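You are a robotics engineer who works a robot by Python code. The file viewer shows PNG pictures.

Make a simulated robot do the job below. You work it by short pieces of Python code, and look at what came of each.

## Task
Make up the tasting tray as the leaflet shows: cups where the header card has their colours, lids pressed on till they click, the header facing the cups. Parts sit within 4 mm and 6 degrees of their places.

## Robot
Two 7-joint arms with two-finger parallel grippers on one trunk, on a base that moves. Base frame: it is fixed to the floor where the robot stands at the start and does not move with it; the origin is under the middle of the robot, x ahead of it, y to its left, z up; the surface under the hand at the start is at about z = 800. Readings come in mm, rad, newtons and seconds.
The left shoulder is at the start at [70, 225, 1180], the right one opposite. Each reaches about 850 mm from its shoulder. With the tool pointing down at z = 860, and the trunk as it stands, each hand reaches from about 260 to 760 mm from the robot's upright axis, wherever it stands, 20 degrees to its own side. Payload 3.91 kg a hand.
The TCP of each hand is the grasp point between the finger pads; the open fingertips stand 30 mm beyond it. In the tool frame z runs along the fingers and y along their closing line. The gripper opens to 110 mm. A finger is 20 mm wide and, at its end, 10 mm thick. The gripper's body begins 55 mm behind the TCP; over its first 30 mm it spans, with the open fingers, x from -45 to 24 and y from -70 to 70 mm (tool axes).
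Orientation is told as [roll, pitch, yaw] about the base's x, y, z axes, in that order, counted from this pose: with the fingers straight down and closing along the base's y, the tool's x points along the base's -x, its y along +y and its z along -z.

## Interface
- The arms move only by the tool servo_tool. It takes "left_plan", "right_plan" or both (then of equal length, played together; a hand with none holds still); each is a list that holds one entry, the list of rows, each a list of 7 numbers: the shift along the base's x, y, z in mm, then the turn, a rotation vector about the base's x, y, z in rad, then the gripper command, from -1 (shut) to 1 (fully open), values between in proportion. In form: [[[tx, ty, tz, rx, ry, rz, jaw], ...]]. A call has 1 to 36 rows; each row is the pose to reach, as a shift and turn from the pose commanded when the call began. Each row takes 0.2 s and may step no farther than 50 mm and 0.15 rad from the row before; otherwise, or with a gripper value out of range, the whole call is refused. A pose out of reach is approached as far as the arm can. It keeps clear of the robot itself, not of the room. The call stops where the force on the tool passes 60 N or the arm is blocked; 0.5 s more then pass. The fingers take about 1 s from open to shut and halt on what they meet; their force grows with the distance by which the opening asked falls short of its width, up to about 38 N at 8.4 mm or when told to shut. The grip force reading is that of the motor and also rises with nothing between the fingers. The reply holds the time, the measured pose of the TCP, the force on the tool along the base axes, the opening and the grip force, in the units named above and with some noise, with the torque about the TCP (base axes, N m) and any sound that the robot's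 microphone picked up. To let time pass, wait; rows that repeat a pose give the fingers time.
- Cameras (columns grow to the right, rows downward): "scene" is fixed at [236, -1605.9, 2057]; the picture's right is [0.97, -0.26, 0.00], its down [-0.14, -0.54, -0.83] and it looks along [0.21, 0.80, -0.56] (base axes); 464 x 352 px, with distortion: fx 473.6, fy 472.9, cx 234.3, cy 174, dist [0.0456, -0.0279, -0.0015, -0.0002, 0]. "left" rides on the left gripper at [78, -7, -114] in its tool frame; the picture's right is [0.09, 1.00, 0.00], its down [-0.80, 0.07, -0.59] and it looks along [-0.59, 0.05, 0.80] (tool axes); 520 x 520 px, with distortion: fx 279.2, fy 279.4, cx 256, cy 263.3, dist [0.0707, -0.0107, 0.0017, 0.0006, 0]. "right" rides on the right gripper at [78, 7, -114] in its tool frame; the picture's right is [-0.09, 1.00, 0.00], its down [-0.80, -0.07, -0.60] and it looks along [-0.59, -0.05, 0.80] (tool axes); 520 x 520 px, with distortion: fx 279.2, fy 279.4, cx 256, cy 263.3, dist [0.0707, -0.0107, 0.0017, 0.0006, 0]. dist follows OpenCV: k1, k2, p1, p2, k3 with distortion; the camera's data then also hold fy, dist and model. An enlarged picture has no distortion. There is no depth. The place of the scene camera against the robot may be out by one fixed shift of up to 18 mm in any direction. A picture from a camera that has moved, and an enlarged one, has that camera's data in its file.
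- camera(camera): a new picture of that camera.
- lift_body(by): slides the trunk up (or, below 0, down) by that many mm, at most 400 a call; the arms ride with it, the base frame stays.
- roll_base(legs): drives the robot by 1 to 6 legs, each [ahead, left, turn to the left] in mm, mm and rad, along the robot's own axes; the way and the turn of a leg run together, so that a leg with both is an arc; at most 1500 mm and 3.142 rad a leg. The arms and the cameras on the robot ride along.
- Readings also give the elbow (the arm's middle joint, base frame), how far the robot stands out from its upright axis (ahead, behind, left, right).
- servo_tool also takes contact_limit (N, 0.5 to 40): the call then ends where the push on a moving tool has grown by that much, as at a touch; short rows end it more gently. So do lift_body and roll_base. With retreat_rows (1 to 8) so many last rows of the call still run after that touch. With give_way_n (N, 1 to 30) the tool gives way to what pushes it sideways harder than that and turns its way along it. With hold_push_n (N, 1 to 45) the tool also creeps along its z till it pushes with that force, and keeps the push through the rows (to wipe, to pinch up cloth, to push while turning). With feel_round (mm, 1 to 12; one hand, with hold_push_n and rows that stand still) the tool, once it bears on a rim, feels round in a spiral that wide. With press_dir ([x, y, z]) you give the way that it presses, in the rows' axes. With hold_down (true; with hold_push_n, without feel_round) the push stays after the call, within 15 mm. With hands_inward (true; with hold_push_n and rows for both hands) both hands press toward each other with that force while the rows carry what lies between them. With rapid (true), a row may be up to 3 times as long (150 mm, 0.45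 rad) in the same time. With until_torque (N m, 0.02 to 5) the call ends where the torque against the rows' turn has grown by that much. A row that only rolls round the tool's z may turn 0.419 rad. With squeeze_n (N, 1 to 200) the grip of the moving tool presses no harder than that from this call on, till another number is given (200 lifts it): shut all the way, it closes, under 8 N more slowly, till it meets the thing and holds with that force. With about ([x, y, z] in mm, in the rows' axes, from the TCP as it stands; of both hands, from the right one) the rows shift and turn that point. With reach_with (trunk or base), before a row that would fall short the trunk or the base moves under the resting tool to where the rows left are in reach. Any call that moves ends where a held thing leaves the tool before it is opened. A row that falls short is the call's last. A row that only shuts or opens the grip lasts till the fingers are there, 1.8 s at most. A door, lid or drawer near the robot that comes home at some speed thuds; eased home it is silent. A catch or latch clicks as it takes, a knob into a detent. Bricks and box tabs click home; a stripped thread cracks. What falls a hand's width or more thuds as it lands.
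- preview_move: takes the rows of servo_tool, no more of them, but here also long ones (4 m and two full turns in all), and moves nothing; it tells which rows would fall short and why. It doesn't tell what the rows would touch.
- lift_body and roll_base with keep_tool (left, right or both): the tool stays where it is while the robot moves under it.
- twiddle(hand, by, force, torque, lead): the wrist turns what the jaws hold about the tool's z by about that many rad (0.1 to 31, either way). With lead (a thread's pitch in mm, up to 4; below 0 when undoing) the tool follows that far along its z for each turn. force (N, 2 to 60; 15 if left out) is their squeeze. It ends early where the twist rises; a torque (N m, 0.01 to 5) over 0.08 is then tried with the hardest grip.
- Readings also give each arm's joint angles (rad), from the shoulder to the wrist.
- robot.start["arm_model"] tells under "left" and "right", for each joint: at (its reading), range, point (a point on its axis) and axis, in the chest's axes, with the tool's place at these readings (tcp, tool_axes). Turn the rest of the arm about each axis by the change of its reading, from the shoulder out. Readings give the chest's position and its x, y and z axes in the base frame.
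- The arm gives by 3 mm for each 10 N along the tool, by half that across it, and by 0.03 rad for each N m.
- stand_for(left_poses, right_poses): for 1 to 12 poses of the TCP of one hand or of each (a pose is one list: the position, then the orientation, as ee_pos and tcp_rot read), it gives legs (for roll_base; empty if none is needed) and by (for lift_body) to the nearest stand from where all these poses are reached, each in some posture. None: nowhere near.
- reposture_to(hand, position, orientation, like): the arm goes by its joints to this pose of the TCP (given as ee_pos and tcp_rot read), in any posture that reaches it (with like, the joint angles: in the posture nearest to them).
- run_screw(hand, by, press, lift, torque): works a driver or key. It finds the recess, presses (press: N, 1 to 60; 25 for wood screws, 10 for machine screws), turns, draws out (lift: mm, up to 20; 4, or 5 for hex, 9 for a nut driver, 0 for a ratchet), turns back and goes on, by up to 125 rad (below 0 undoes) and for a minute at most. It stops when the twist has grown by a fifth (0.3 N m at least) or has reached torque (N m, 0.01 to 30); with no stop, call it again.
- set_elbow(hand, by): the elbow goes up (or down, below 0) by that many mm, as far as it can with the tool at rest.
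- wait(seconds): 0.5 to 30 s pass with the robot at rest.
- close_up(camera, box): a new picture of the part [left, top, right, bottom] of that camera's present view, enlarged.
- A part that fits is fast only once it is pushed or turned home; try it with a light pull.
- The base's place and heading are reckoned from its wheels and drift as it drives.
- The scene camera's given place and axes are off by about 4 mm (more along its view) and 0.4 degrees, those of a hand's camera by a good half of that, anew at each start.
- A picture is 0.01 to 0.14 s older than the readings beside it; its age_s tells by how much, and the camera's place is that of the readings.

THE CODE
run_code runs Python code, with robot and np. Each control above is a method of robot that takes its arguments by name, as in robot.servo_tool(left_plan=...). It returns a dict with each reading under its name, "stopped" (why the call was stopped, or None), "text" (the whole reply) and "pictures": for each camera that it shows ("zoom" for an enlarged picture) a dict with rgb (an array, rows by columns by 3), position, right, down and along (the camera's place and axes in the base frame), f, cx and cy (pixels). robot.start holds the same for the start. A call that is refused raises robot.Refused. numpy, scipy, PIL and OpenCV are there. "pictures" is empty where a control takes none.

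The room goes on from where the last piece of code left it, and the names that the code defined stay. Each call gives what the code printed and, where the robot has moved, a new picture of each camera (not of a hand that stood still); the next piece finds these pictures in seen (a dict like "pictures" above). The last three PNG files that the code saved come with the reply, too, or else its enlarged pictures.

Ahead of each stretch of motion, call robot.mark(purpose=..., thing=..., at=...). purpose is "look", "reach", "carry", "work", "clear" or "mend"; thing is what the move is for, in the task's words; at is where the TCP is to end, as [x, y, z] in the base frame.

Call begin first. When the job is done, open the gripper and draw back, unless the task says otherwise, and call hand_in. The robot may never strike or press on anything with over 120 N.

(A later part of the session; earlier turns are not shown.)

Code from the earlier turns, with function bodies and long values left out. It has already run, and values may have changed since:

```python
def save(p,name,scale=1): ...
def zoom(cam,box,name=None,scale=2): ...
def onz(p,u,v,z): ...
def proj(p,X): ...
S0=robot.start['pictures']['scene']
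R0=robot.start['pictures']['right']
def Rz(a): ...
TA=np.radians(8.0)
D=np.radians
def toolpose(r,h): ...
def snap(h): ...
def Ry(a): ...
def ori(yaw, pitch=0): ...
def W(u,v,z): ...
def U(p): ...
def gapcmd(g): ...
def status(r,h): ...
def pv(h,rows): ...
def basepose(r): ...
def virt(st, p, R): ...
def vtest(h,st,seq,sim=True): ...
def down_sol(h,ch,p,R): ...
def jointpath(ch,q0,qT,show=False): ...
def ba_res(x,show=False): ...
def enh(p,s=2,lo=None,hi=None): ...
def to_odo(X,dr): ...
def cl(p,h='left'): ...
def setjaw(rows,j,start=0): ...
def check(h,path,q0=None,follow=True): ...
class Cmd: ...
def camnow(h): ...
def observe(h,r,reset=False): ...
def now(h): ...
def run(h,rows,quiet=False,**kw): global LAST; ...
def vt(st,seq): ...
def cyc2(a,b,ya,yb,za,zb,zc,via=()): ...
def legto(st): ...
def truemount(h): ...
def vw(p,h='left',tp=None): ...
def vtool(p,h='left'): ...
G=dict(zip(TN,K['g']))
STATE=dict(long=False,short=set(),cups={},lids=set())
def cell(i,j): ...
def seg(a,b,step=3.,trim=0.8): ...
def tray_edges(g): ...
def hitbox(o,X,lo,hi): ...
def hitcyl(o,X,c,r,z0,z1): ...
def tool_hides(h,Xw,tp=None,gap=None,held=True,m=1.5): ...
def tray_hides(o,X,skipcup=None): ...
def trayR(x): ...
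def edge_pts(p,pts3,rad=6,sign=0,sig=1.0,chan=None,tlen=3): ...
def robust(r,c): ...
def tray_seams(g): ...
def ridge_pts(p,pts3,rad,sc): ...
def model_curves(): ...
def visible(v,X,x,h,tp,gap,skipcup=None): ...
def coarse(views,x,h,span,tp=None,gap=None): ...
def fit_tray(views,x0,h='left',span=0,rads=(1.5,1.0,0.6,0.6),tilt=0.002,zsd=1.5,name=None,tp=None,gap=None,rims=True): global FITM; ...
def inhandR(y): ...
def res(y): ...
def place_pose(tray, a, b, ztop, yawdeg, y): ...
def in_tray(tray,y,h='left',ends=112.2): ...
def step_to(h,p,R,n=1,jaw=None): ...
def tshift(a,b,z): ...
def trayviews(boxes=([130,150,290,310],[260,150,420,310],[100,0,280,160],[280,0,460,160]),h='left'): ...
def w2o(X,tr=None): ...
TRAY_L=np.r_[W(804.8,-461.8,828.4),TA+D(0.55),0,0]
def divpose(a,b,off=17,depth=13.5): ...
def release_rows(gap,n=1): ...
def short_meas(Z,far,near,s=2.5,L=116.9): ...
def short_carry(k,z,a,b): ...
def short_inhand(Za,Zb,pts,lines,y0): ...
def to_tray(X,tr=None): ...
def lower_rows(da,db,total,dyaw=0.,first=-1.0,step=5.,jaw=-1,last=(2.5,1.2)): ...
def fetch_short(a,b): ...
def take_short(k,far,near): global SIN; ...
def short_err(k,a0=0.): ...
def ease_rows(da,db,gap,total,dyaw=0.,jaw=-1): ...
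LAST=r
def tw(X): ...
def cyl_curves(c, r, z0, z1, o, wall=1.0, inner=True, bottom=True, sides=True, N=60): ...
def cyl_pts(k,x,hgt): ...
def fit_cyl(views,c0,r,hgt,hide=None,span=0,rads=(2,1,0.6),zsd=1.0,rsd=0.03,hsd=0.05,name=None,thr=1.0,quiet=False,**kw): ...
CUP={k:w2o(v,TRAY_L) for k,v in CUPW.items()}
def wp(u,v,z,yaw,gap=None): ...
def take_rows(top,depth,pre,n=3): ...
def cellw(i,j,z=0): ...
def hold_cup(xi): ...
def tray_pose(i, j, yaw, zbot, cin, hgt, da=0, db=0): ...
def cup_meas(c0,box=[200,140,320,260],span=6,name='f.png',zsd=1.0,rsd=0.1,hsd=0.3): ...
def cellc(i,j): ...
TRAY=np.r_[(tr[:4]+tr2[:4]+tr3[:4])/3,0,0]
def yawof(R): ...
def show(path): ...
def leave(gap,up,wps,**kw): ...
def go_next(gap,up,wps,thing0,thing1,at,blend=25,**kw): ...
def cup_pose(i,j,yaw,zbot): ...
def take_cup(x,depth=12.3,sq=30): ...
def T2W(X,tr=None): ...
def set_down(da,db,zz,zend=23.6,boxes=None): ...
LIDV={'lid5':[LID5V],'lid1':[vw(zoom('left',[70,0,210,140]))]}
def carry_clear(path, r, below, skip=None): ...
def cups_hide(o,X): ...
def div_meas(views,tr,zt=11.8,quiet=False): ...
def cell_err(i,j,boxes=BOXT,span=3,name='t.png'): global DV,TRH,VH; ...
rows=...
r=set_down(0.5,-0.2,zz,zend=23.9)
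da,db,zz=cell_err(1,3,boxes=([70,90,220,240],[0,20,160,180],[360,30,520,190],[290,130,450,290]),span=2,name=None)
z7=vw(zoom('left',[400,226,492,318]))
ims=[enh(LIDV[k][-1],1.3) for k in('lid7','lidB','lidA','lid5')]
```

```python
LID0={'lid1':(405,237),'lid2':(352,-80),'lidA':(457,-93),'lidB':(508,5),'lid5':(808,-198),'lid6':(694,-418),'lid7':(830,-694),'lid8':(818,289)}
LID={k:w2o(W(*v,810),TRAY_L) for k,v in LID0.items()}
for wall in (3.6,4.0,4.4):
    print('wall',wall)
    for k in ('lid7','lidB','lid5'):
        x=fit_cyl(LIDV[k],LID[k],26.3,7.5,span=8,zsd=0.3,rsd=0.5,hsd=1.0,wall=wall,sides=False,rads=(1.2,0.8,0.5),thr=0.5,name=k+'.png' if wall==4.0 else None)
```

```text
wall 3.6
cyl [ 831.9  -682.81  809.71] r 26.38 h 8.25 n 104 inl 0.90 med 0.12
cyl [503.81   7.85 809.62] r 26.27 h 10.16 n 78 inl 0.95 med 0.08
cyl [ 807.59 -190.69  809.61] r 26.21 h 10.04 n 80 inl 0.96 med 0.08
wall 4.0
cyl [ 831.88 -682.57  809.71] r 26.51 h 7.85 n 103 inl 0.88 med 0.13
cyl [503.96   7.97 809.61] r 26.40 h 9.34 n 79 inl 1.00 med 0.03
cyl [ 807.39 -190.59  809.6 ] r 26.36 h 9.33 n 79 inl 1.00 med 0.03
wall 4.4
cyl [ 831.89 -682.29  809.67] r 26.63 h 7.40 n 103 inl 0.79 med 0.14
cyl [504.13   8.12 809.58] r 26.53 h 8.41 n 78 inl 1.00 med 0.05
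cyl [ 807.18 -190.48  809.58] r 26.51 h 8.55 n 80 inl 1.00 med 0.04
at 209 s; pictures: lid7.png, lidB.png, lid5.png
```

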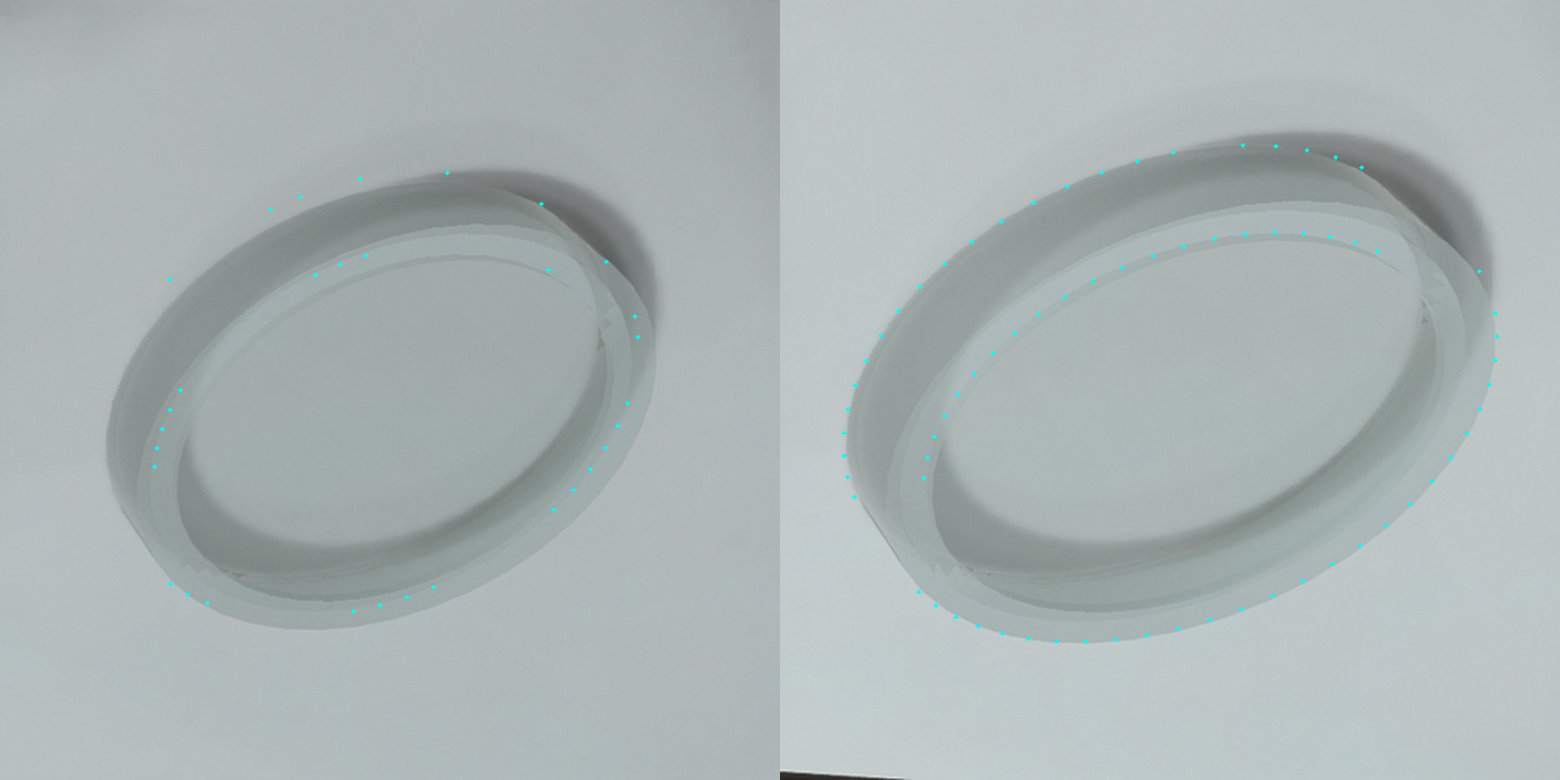

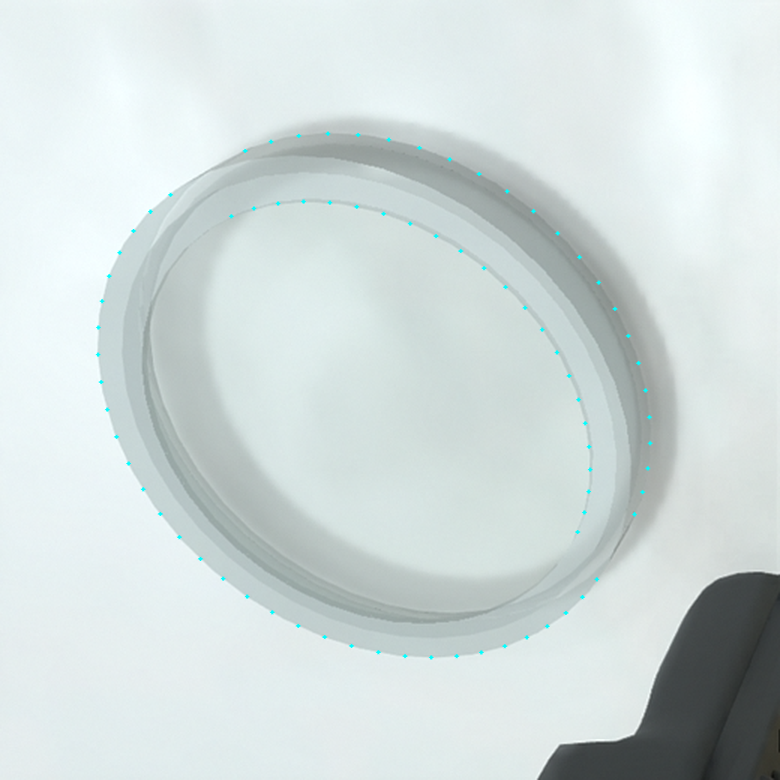

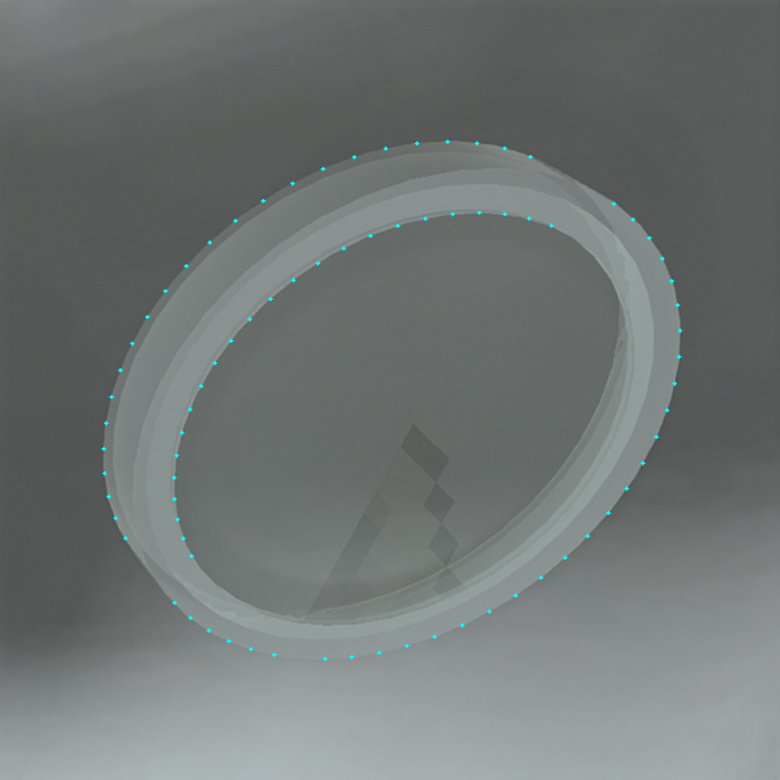

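```python
G['rl']=26.3;G['hl']=8.9
LID['lid7']=W(832,-684,811.2)
for k in ('lid7','lidB','lid5','lidA','lid1','lid6'):
    LID[k][2]=811.2
    x=fit_cyl(LIDV[k][-1:],LID[k],26.3,8.9,span=8,zsd=0.3,rsd=0.3,hsd=0.5,wall=4.15,sides=False,rads=(1.2,0.8,0.5),thr=0.5,bottom=k!='lid6');LID[k]=x[:3].copy()
print([ (j['range']) for j in robot.start['arm_model']['left']['joints']] if 'joints' in robot.start['arm_model']['left'] else robot.start['arm_model']['left'].keys())
b,hd=basepose(LAST);print(U(b),np.degrees(hd-TA))
```

```text
cyl [ 831.75 -681.5   811.15] r 25.99 h 8.78 n 78 inl 0.96 med 0.03
cyl [504.7    8.7  811.19] r 26.22 h 8.95 n 78 inl 1.00 med 0.03
cyl [ 806.29 -189.94  811.19] r 26.21 h 8.96 n 79 inl 1.00 med 0.02
cyl [454.81 -89.9  811.19] r 26.19 h 8.91 n 60 inl 0.98 med 0.02
cyl [401.07 241.32 811.14] r 25.98 h 8.68 n 32 inl 0.81 med 0.12
cyl [ 692.95 -416.57  811.19] r 26.23 h 8.90 n 48 inl 0.98 med 0.03
dict_keys(['at', 'range', 'point', 'axis', 'slides', 'tcp', 'tool_axes'])
[ 248.56 -433.01    0.  ] -16.4224795884231
at 209 s; pictures: none, as the robot has not moved
```

```python
def stand(Su,Sv,hd,cz=1273.3):
    o=Rz(D(hd))@np.array([70,225,0]);return (Su-o[0],Sv-o[1],hd,cz)
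def dirn(S,u,v): return np.degrees(np.arctan2(v-S[1],u-S[0]))
def pickyaw(S,u,v,rel=150): return max(-135,dirn(S,u,v)-rel)
cu={ij:U(T2W(cellc(*ij),TRAY))[:2] for ij in [(i,j) for i in(0,1) for j in range(4)]}
def seqs(S):
    out={};b=U(CUP['blue']);yb=pickyaw(S,b[0],b[1],135);c=cu[1,2]
    out['blue']=[(650,-420,893,-130),(b[0],b[1],884,yb),(b[0],b[1],863.8,yb),(b[0],b[1],880,yb),(600,-400,898,-125),(700,c[1],907,-135),(c[0],c[1],907,-135),(c[0],c[1],871,-135)]
    for k,ij in(('lid2',(0,3)),('lidA',(0,2)),('lidB',(0,0)),('lid7',(0,3)),('lid6',(1,0)),('lid5',(0,0))):
        l=U(LID[k]);y=pickyaw(S,l[0],l[1],140) if k!='lid6' else -160;c=cu[ij]
        mid=[(620,-250,885,-112)] if k in('lid2','lidA','lidB') else [(700,-330,885,-130),(740,-230,856,y)] if k=='lid5' else []
        out[k]=[(700,-400,893,-135)]+mid+[(l[0],l[1],850,y),(l[0],l[1],833,y),(l[0],l[1],856,y)]+mid[::-1]+[(700,c[1],895,-135),(c[0],c[1],895,-135),(c[0],c[1],874,-135)]
    return out
for S,hd in (((330,-430),-16),((300,-440),-16),((290,-440),-5),((300,-480),-16),((300,-440),-28),((280,-420),-16)):
    st=stand(*S,hd);print(S,hd,'axis',np.round(st[:2]))
    for k,sq in seqs(S).items():
        t_=vtest('left',st,sq)
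        if t_: print('    ',k,t_[:125])
```

```text
(330, -430) -16 axis [ 201. -627.]
(300, -440) -16 axis [ 171. -637.]
(290, -440) -5 axis [ 201. -658.]
(300, -480) -16 axis [ 171. -677.]
(300, -440) -28 axis [ 133. -606.]
(280, -420) -16 axis [ 151. -617.]
at 209 s; pictures: scene
```

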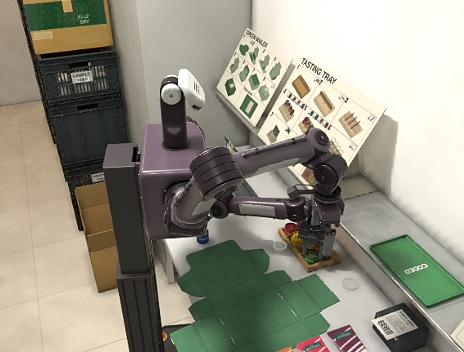

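```python
STB=stand(305,-435,-18);print(STB,legto(STB))
b=U(CUP['blue']);pb,Rb=virt(STB,W(b[0],b[1],890),ori(-86));print(U(pb),yawof(Rb))
STATE['cups'][(1,3)]='green'
u0,v0,z0=U(now('left')[0]);ub,vb_,zb_=U(pb)
WPS=[wp(u0-20,v0+22,897,-133,58),wp(640,-290,893,-112,66),wp(560,-125,891,-92),(pb,Rb,gapcmd(68))]
rows,path=leave(56,25,WPS,v0=12,blend=30);check('left',path);pv('left',rows);show(path)
print(vtest('left',STB,seqs((305,-435))['blue']))
```

```text
(np.float64(168.8972201249761), np.float64(-627.3565265601633), -18, 1273.3) [-18.585025637359834, -209.22458600391252, -0.027532925199432956]
[496.02 -68.62 890.4 ] -84.4224795884231
sim ok True J6 -1.94 -1.82 J5 0.07 0.53 shelf 31 end q [-0.48 -0.38  0.85  2.39  0.53 -1.84 -2.62]
16 rows: every row is in reach
(758 -543 883|-135|56) (747 -529 894|-134|57) (726 -494 897|-131|59) (709 -453 896|-127|60) (692 -412 895|-123|62) (674 -371 894|-119|63) (657 -329 894|-116|65) (639 -288 893|-112|66) (620 -248 892|-107|66) (600 -208 892|-102|66) (581 -168 892|-97|66) (559 -129 891|-92|66) (530 -99 891|-88|67) (510 -81 891|-86|68) (502 -74 890|-85|68) (496 -69 890|-84|68)
None
at 209 s; pictures: scene
```

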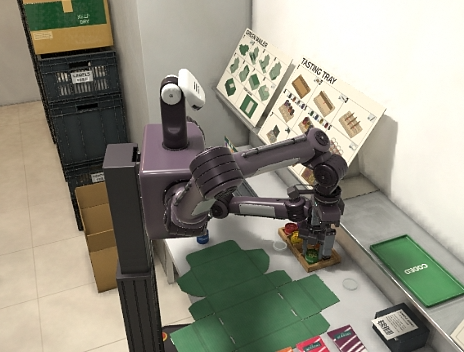

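```python
r=go_next(56,25,WPS,'green cup','blue cup',W(b[0],b[1],863.8),v0=12,blend=30)
save(snap('left'),'l.png',2)
z=zoom('scene',[272,205,350,274],'s.png',2)
print(U(toolpose(LAST,'right')[0]),LAST['stands out'],legto(STB))
```

```text
sim ok True J6 -1.94 -1.82 J5 0.07 0.53 shelf 31 end q [-0.48 -0.38  0.85  2.39  0.53 -1.84 -2.62]
16 rows: every row is in reach
left t=215.3 uvz=[496.3  -68.82 890.51] rpy=[ -0.01   0.03 -84.49] F=[-0.1, -0.4, -0.4] M=[0.02, -0.02, -0.03] gap=67.4 grip=0.0
   q=[-0.653, -0.161, 0.654, 2.37, 1.005, -1.897, -2.798] elbow=[ 208. -224. 1026.] chestz=1273.7 shelf=175 stopped=None
   !! ["left joints allow a turn about the tool's z of: [0.0, -1.571]"]
[ 582.15 -817.78 1239.3 ] [482.0, 265.0, 515.0, 468.0] [-18.585025637359834, -209.22458600391252, -0.027532925199432956]
at 215 s; pictures: scene, left, l.png, s.png
```

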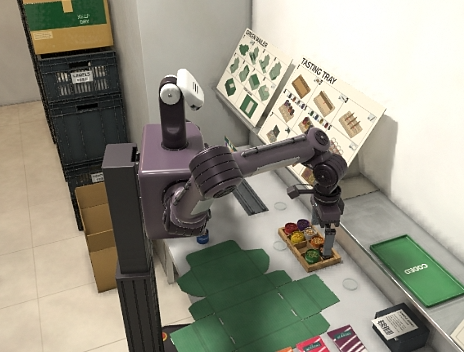

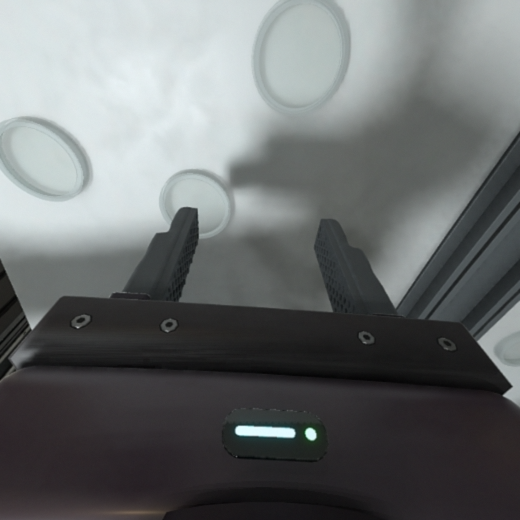

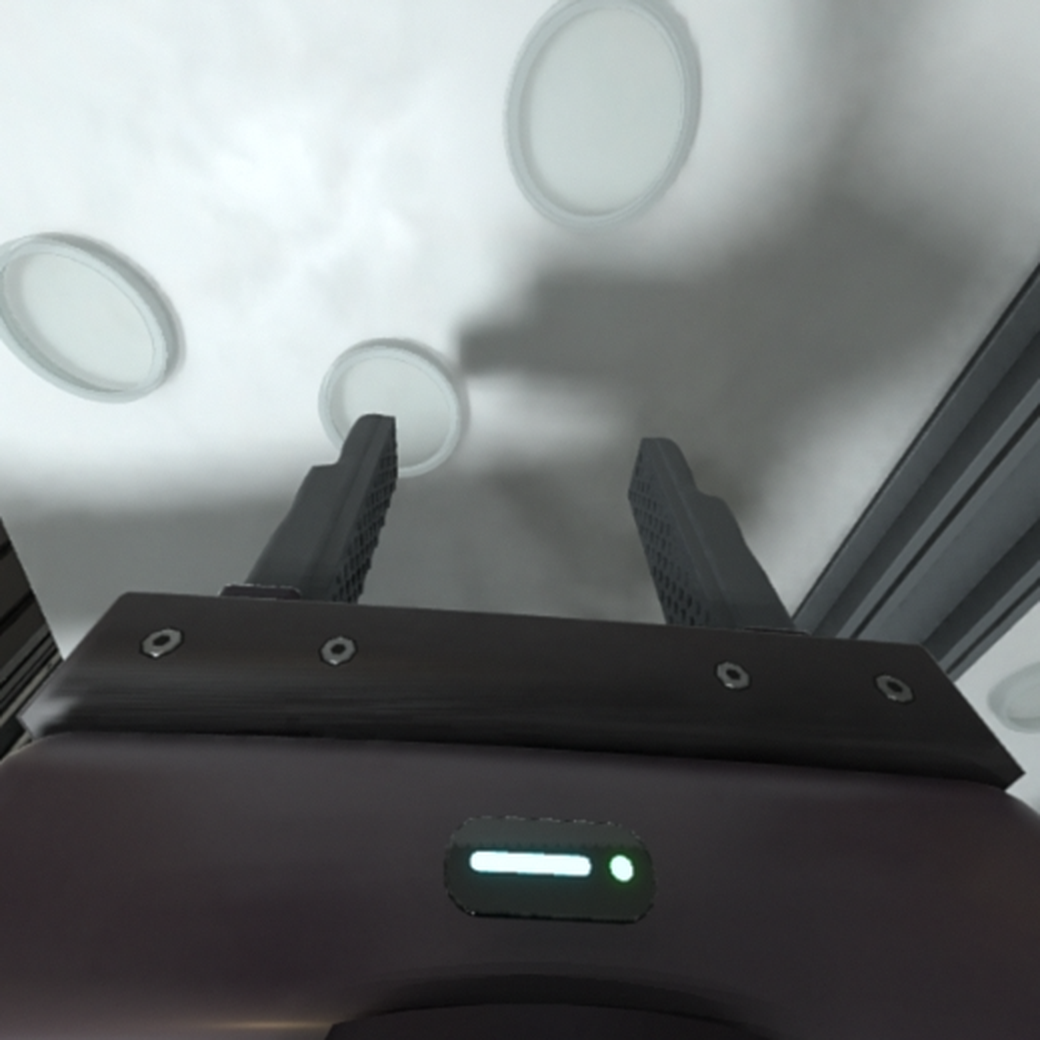

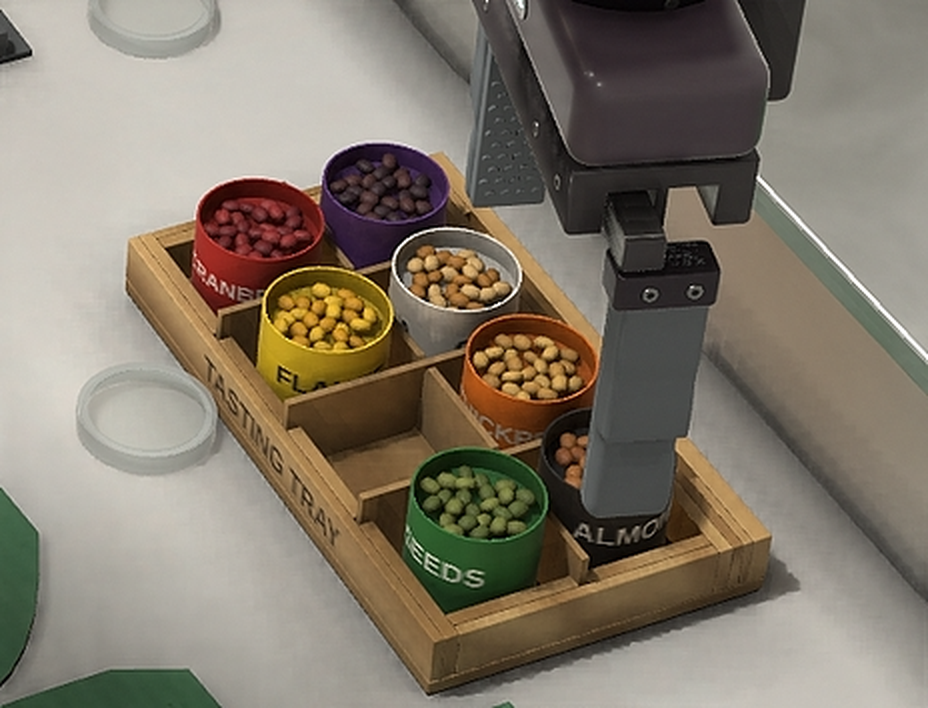

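```python
LIDV['lid2']=[vw(zoom('left',[0,105,110,215]))]
LID['lid2'][2]=811.2
x=fit_cyl(LIDV['lid2'],LID['lid2'],26.2,8.95,span=8,zsd=0.3,rsd=0.3,hsd=0.5,wall=4.15,sides=False,rads=(1.2,0.8,0.5),thr=0.5);LID['lid2']=x[:3].copy()
SCA=zoom('scene',[272,205,350,274])
TRAY_A=TRAY.copy();LID_A={k:v.copy() for k,v in LID.items()};CUP_A={k:v.copy() for k,v in CUP.items()}
robot.mark(purpose='reach',thing='blue cup',at=[float(k) for k in W(b[0],b[1],863.8)])
r=robot.roll_base(legs=[legto(STB)]);LAST=r
observe('left',r,True);status(r,'left');bb,hd=basepose(r);print(U(bb),np.degrees(hd-TA))
x=cup_meas(CUP['blue'],box=[180,120,340,280],span=12,zsd=0.5,rsd=0.3,hsd=1)
```

```text
cyl [351.78 -76.82 811.18] r 26.06 h 8.88 n 70 inl 1.00 med 0.02
left t=218.2 uvz=[493.39 -77.6  891.06] rpy=[  0.    -0.01 -84.82] F=[1.0, -0.9, -0.5] M=[0.0, -0.02, -0.02] gap=67.4 grip=0.1
   q=[-0.67, -0.127, 0.63, 2.365, 1.065, -1.906, -2.817] elbow=[ 202. -221. 1029.] chestz=1273.8 shelf=178 stopped=stopped in leg 1: the robot was blocked (the scanner: something stands in the base's way); the commanded pose is now the measured one
   !! ["stopped in leg 1: the robot was blocked (the scanner: something stands in the base's way); the commanded pose is now the measured one"]
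[ 245.69 -435.43    0.  ] -16.365183808910018
Traceback (most recent call last):
  File "code100", line 3, in cup_meas
    x=fit_cyl([v],c0,G['rc'],G['hc'],hide=lambda v,X:tool_hides('left',X,held=False),span=span,zsd=zsd,rsd=rsd,hsd=hsd,name=name)
  File "code86", line 45, in fit_cyl
    s=least_squares(lambda x:np.r_[robust(raw(x),rad/3)/0.3,(x[2]-c0[2])/zsd,(x[3]-r)/rsd,(x[4]-hgt)/hsd],x);x=s.x
  File "code86", line 45, in <lambda>
    s=least_squares(lambda x:np.r_[robust(raw(x),rad/3)/0.3,(x[2]-c0[2])/zsd,(x[3]-r)/rsd,(x[4]-hgt)/hsd],x);x=s.x
                                          ~~~^^^
  File "code86", line 44, in raw
    def raw(x): return np.concatenate([((proj(v,cyl_pts(m[:,:3],x,hgt))-m[:,3:5])*m[:,6:8]).sum(1)/m[:,8] for v,m in zip(views,M) if len(m)])
                       ~~~~~~~~~~~~~~^^^^^^^^^^^^^^^^^^^^^^^^^^^^^^^^^^^^^^^^^^^^^^^^^^^^^^^^^^^^^^^^^^^^^^^^^^^^^^^^^^^^^^^^^^^^^^^^^^^^^^^^
ValueError: need at least one array to concatenate
at 218 s; pictures: scene, right, left, 1302_zoom.png, 1303_zoom.png, 1306_zoom.png
```

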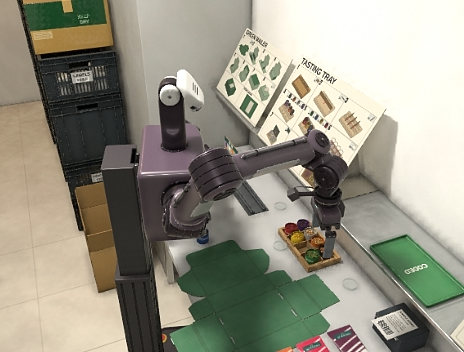

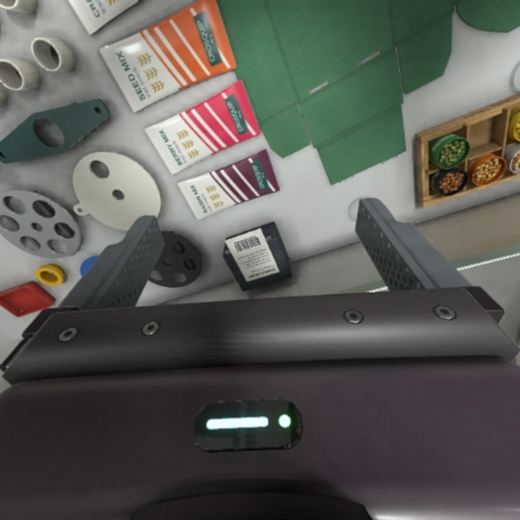

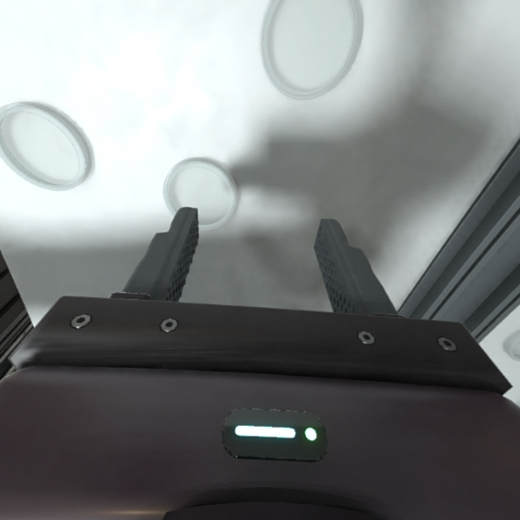

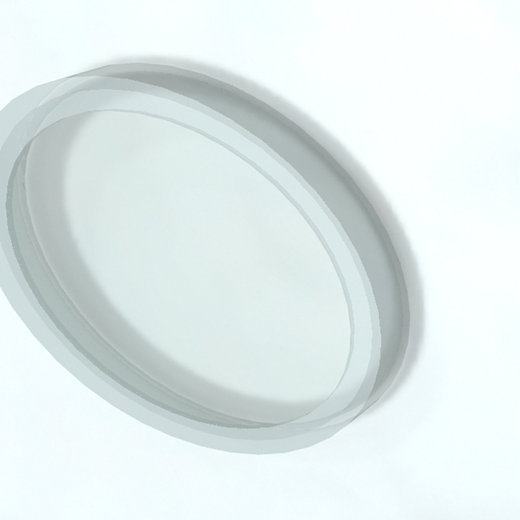

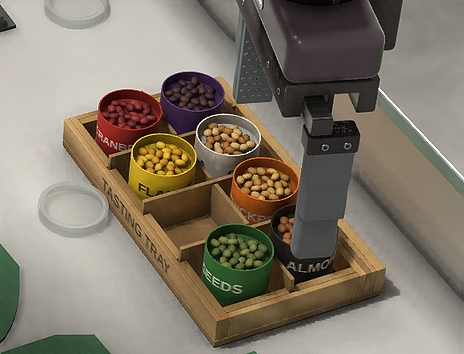

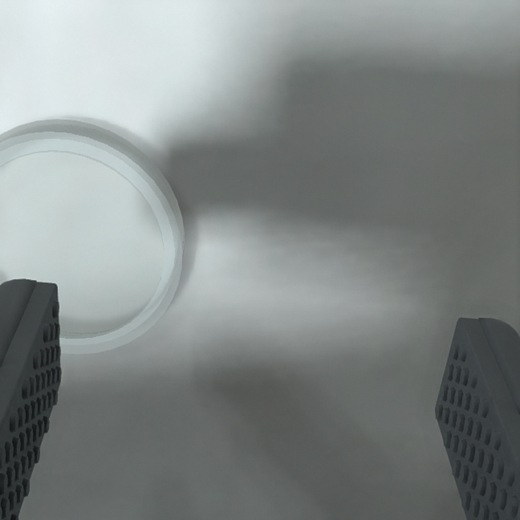

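```python
print(r['text'])
print(robot.start['stands out'])
save(S0,'a.png',2.5)
zz_=zoom('scene',[60,220,240,352],'s.png',2.5)
save(R0,'b.png',2)
```

```text
time: 218.2
left_ee_pos: [499.3, -8.8, 890.4]
left_tcp_rot: [0.0, 0.001, -1.341]
left_force: [1.0, -0.9, -0.5]
left_moment: [0.0, -0.02, -0.02]
left_finger_gap: 67.4
left_grip_force: 0.1
left_joint angles: [-0.67, -0.127, 0.63, 2.365, 1.065, -1.906, -2.817]
left_elbow: [228.4, -191.2, 1029.1]
right_ee_pos: [688.2, -738.7, 1239.0]
right_tcp_rot: [0.003, 0.001, -0.144]
right_force: [0.0, 0.7, -0.1]
right_moment: [-0.02, 0.03, 0.0]
right_finger_gap: 110.0
right_grip_force: 0.0
right_joint angles: [-0.223, 2.532, 0.494, 1.901, -1.257, 0.895, 2.417]
right_elbow: [390.3, -804.2, 1514.7]
trunk travel left (down, up): [-769.0, 171.0]
robot x, y, heading: [303.9, -397.0, -0.146]
stands out: [482.0, 265.0, 515.0, 468.0]
chest position: [306.1, -403.1, 1273.8]
chest axes: [[0.9897, -0.1433, -0.0017], [0.1433, 0.9897, 0.0001], [0.0017, -0.0004, 1.0]]
stops so far: 2
stopped in leg 1: the robot was blocked (the scanner: something stands in the base's way); the commanded pose is now the measured one
[536.0, 265.0, 377.0, 469.0]
at 218 s; pictures: a.png, s.png, b.png
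```

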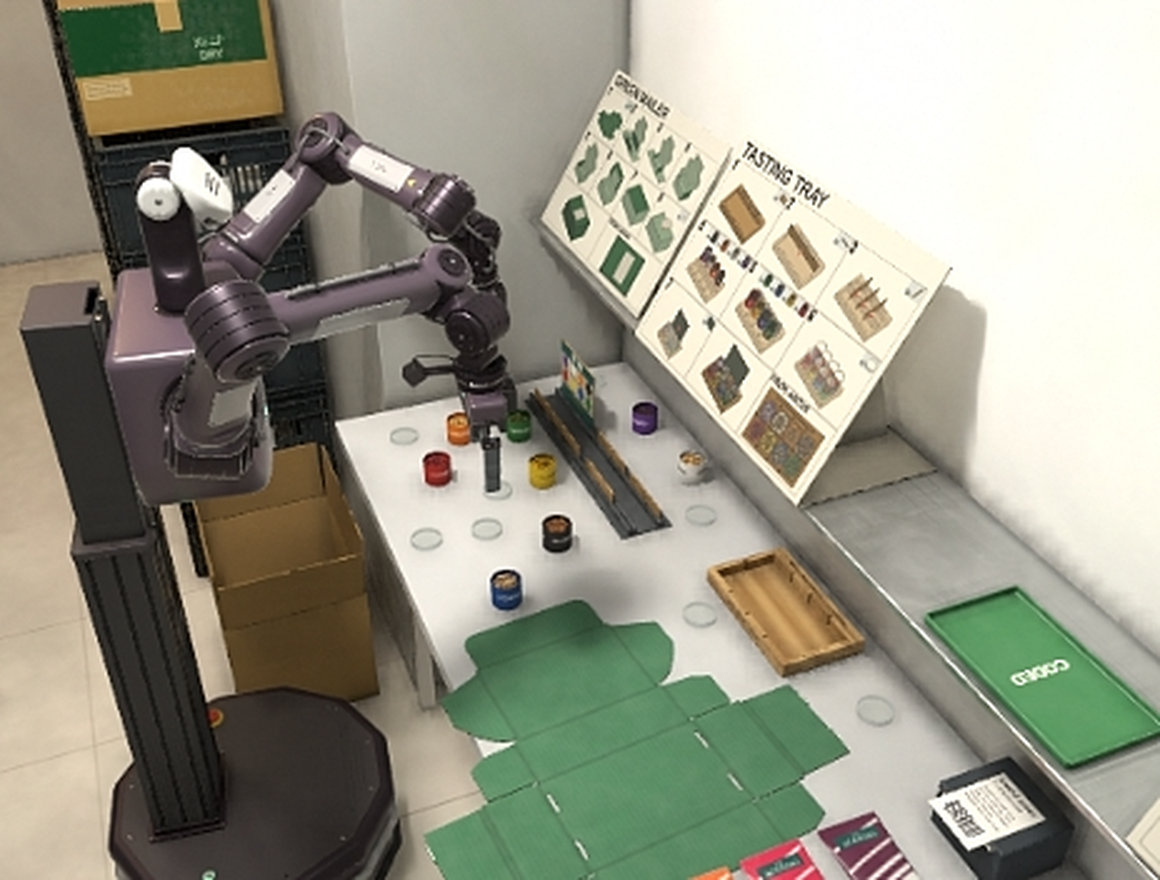

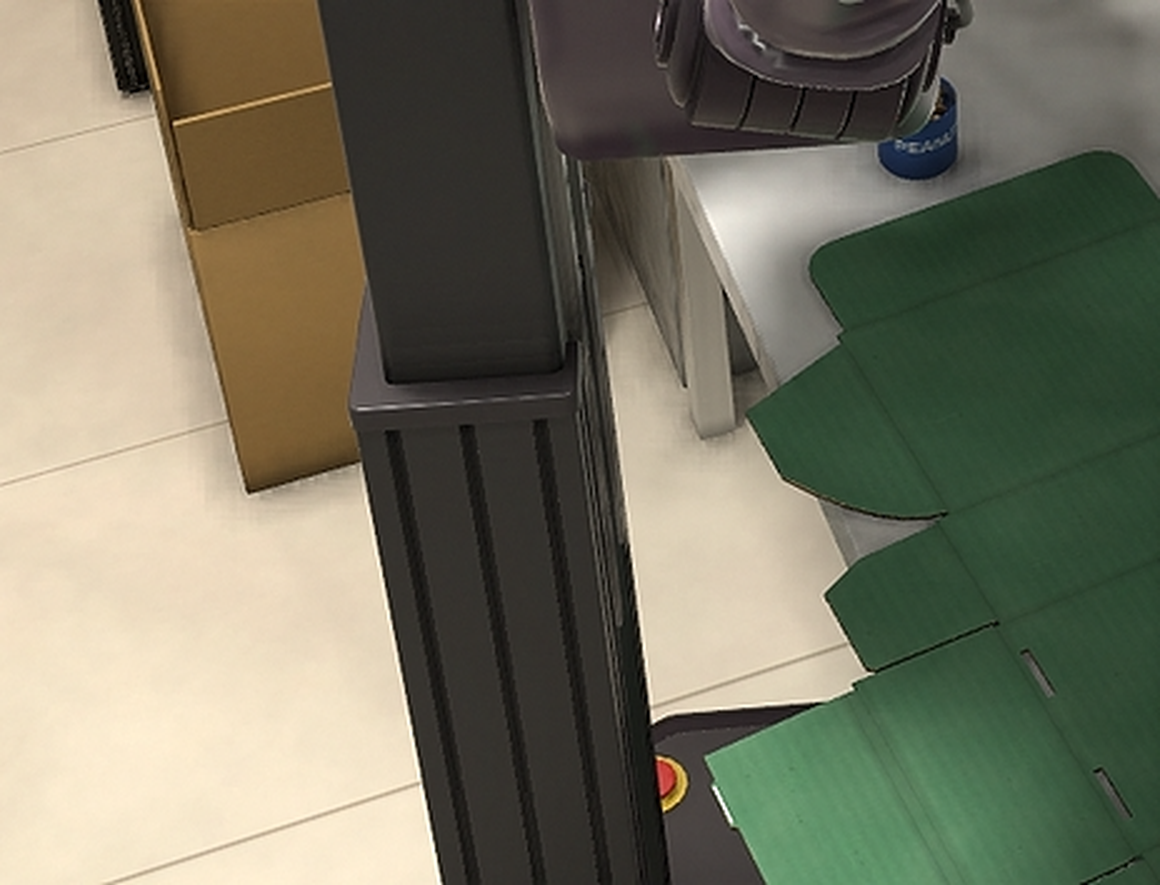

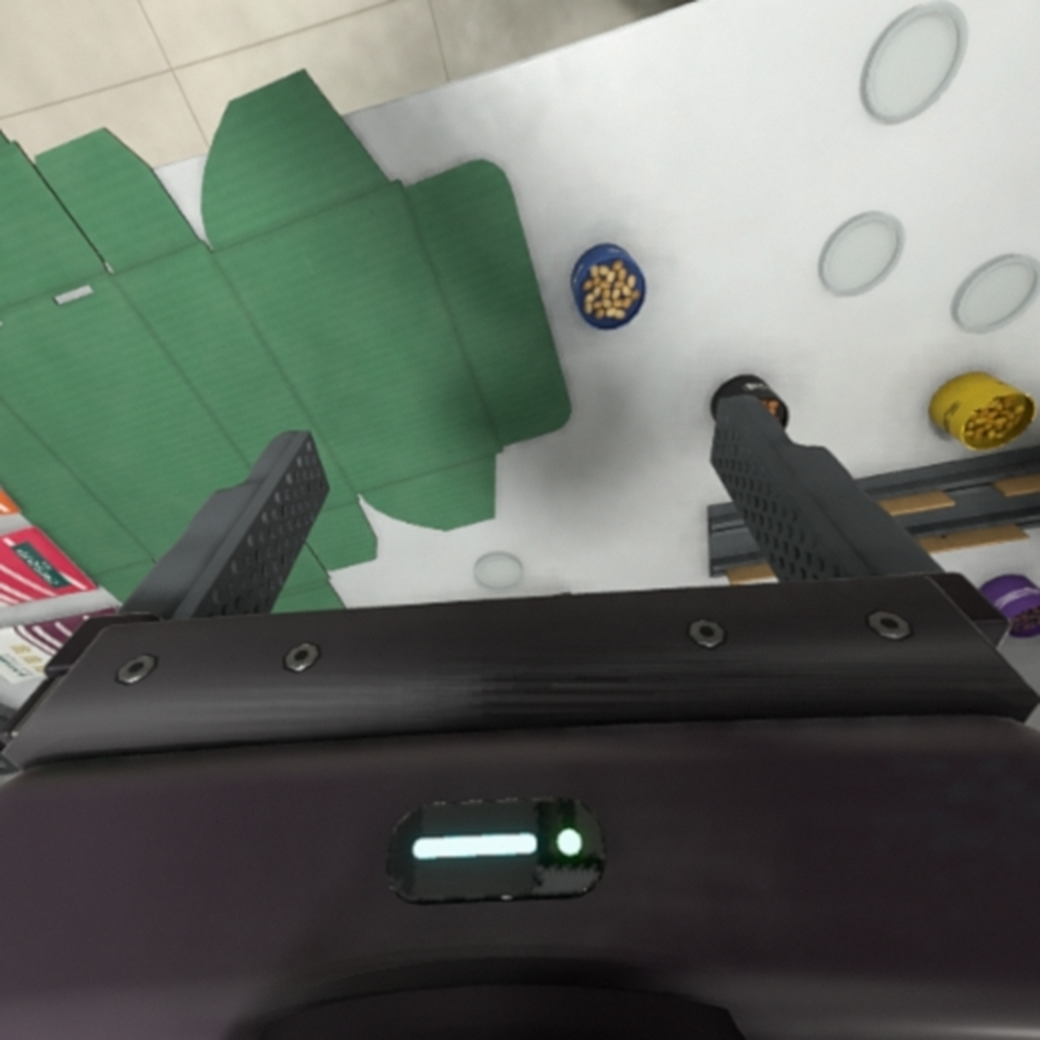

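```python
print(np.array(robot.start['arm_model']['left']['range']).T)
def seqs2(S,names):
    out={};b=U(CUP['blue']);yb=pickyaw(S,b[0],b[1],115);c=cu[1,2]
    home=(S[0]+300,S[1]+20,890,-115)
    out['blue']=[(b[0],b[1],886,yb),(b[0],b[1],863.8,yb),(b[0],b[1],880,yb),(600,-400,898,-125),(700,c[1],907,-135),(c[0],c[1],907,-135),(c[0],c[1],871,-135)]
    for k,ij in names:
        l=U(LID[k]);y=pickyaw(S,l[0],l[1],135) if k!='lid6' else -160;c=cu[ij]
        mid=[(S[0]+270,S[1]+130,880,-105)] if k in('lid2','lidA','lidB','lid1') else [(700,-300,885,-125),(740,-225,856,y)] if k=='lid5' else []
        out[k]=[home,(700,-420,893,-135)]+mid+[(l[0],l[1],850,y),(l[0],l[1],833,y),(l[0],l[1],856,y)]+mid[::-1]+[(700,c[1],895,-135),(c[0],c[1],895,-135),(c[0],c[1],874,-135)]
    return out
NB=(('lid2',(1,3)),('lidA',(0,1)),('lidB',(0,2)),('lid1',(1,1)),('lid6',(0,3)),('lid5',(0,0)))
for S,hd in (((250,-300),-16),((250,-300),-28),((245,-330),-25),((245,-330),-38),((262,-365),-28),((235,-290),-40)):
    st=stand(*S,hd);print(S,hd,'axis',np.round(st[:2]))
    for k,sq in seqs2(S,NB).items():
        t_=vtest('left',st,sq)
        if t_: print('    ',k,t_[:125])
```

```text
[[-1.15 -0.4  -2.57  0.03 -1.47 -2.01 -3.  ]
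 [ 2.97  2.57  2.57  2.51  1.47  2.01  3.  ]]
(250, -300) -16 axis [ 121. -497.]
(250, -300) -28 axis [  83. -466.]
     lid2  row 5 (row 5: the arm would meet the robot's body; short by 7.0 mm and 0.0 rad; another posture of the arm reaches the last 
(245, -330) -25 axis [  86. -504.]
(245, -330) -38 axis [  51. -464.]
     lid2  row 5 (row 5: the arm would meet the robot's body; short by 10.0 mm and 0.0 rad; another posture of the arm reaches the last
(262, -365) -28 axis [  95. -531.]
     lid1  row 4, 5, 6 (row 4: the arm is stretched; short by 8.0 mm and 0.017 rad; another posture of the arm reaches the last pose; w
(235, -290) -40 axis [  37. -417.]
     lid2  row 4, 5 (row 4: the arm would meet the robot's body; short by 21.0 mm and 0.07 rad; another posture of the arm reaches the 
     lid6  row 8 (row 8: the arm is stretched; short by 7.0 mm and 0.0 rad; the last pose is in reach with the trunk moved by -50.0 mm;
at 218 s; pictures: scene
```

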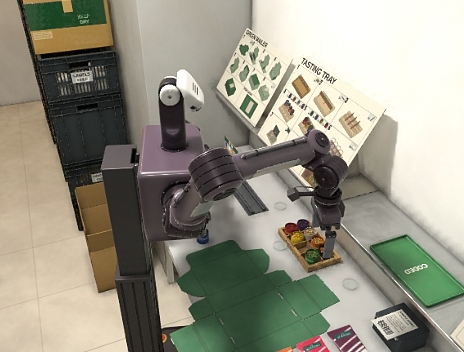

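```python
for px_ in((0,0),(0,55),(75,78),(172,55),(300,15),(150,0),(300,0)):
    print(px_,U(onz(R0,px_[0],px_[1],0)).round(),U(onz(R0,px_[0],px_[1],802)).round())
NB=(('lid2',(1,1)),('lidA',(1,2)),('lidB',(1,3)),('lid1',(1,0)),('lid6',(0,1)))
for S,hd in (((238,-305),-17),((228,-305),-17),((248,-305),-17),((238,-290),-17),((238,-320),-17),((238,-305),-22)):
    st=stand(*S,hd);print(S,hd,'axis',np.round(st[:2]))
    for k,sq in seqs2(S,NB).items():
        t_=vtest('left',st,sq)
        if t_: print('    ',k,t_[:125])
```

```text
(0, 0) [   23. -1085.     0.] [ 206. -598.  802.]
(0, 55) [  139. -1192.     0.] [ 248. -637.  802.]
(75, 78) [ 246. -984.    0.] [ 287. -562.  802.]
(172, 55) [ 256. -613.    0.] [ 291. -427.  802.]
(300, 15) [ 256. -159.    0.] [ 290. -262.  802.]
(150, 0) [ 115. -625.    0.] [ 239. -431.  802.]
(300, 0) [ 222. -155.    0.] [ 278. -260.  802.]
(238, -305) -17 axis [ 105. -500.]
(228, -305) -17 axis [  95. -500.]
(248, -305) -17 axis [ 115. -500.]
(238, -290) -17 axis [ 105. -485.]
(238, -320) -17 axis [ 105. -515.]
(238, -305) -22 axis [  89. -487.]
at 218 s; pictures: scene
```

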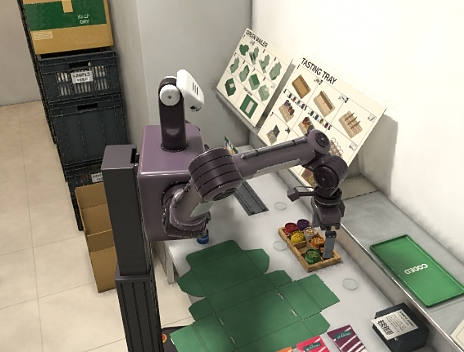

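```python
STB=stand(238,-305,-17);bb,hd=basepose(LAST);ub=U(bb)
def leg_between(a,b_,h0,h1):
    th=h1-h0;d=Rz(-h0)@(W(b_[0],b_[1],0)-W(a[0],a[1],0));l=(Rz(-th/2)@d)[:2]/np.sinc(th/2/np.pi);return [float(l[0]),float(l[1]),float(th)]
mid=(172,-447);legs=[leg_between(ub,mid,hd,hd),leg_between(mid,STB,hd,TA+D(STB[2]))];print(legs)
b=U(CUP['blue'])
robot.mark(purpose='reach',thing='blue cup',at=[float(k) for k in W(b[0],b[1],863.8)])
r=robot.roll_base(legs=legs);LAST=r
observe('left',r,True);status(r,'left');bb,hd=basepose(r);print(U(bb),np.degrees(hd-TA))
save(snap('left'),'l.png',2)
```

```text
[[-67.44556382204115, -31.86315434118014, 0.0], [-48.78745158934445, -69.63934617699248, -0.011079632679489693]]
left t=220.5 uvz=[ 355.74 -146.68  890.84] rpy=[  0.06   0.07 -85.5 ] F=[0.6, 0.6, -0.4] M=[-0.01, 0.02, -0.03] gap=67.4 grip=0.0
   q=[-0.672, -0.127, 0.628, 2.363, 1.065, -1.904, -2.815] elbow=[  63. -287. 1029.] chestz=1274.4 shelf=313 stopped=None
[ 102.71 -507.23    0.  ] -17.167324722093174
at 220 s; pictures: scene, right, left, l.png
```

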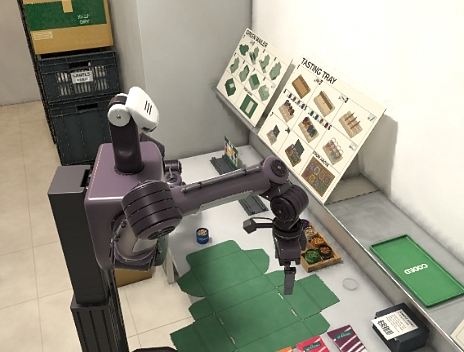

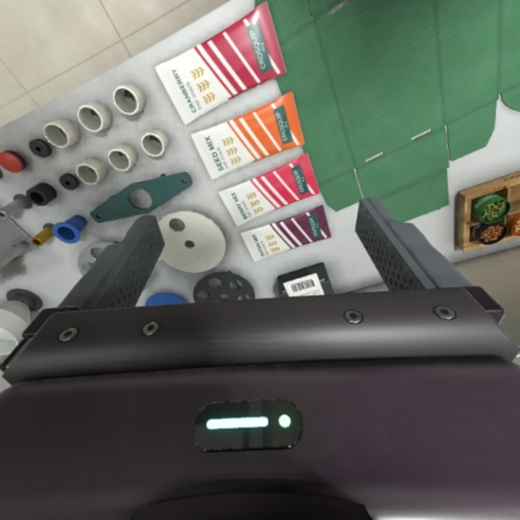

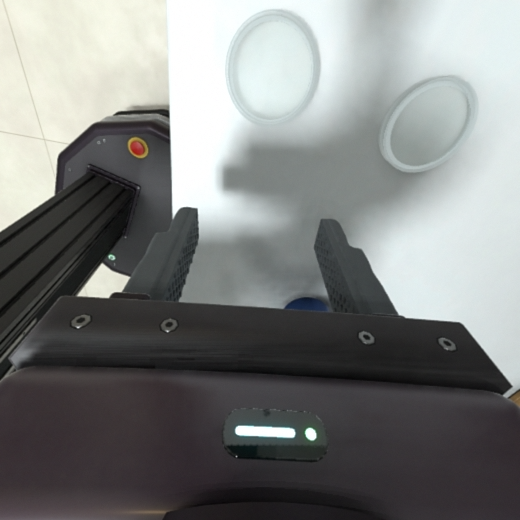

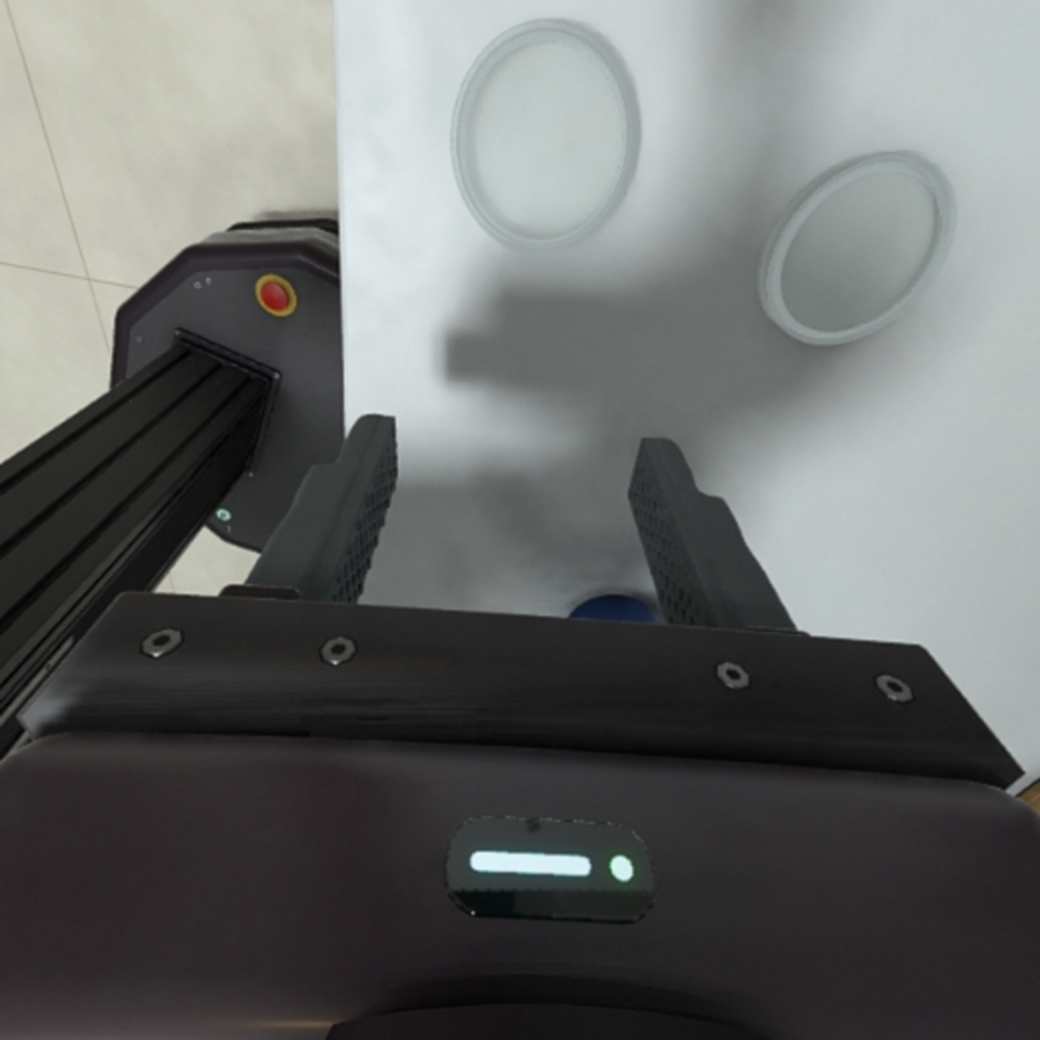

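```python
def boxfor(X,half,cam='left'):
    v=vw(snap(cam));q=proj(v,np.array([X]))[0];x0=int(np.clip(q[0]-half,0,520-2*half));y0=int(np.clip(q[1]-half,0,520-2*half));return [x0,y0,x0+2*half,y0+2*half]
def lid_meas(c0,half=62,span=8,name=None,zsd=0.3,rsd=0.3,box=None,**kw):
    v=vw(zoom('left',box or boxfor(c0,half)))
    x=fit_cyl([v],c0,26.2,8.95,hide=lambda v,X:tool_hides('left',X,held=False),span=span,zsd=zsd,rsd=rsd,hsd=0.3,wall=4.15,sides=False,rads=(1.2,0.8,0.5),thr=0.5,name=name,**kw)
    t,R=now('left');print('   in tool',(x[:3]-t)@R);return x
x2=lid_meas(LID['lid2'],70,span=10,name='a.png');xA=lid_meas(LID['lidA'],65,span=10,name='b.png')
print(U(x2[:3])-U(LID_A['lid2']),U(xA[:3])-U(LID_A['lidA']))
```

```text
cyl [351.16 -77.04 811.15] r 26.05 h 8.95 n 61 inl 0.90 med 0.07
   in tool [69.68  0.81 79.78]
cyl [451.74 -88.9  811.15] r 26.02 h 8.80 n 73 inl 0.89 med 0.03
   in tool [ 49.98 100.15  79.86]
[-0.62 -0.22 -0.03] [-3.08  1.   -0.04]
at 220 s; pictures: a.png, b.png
```

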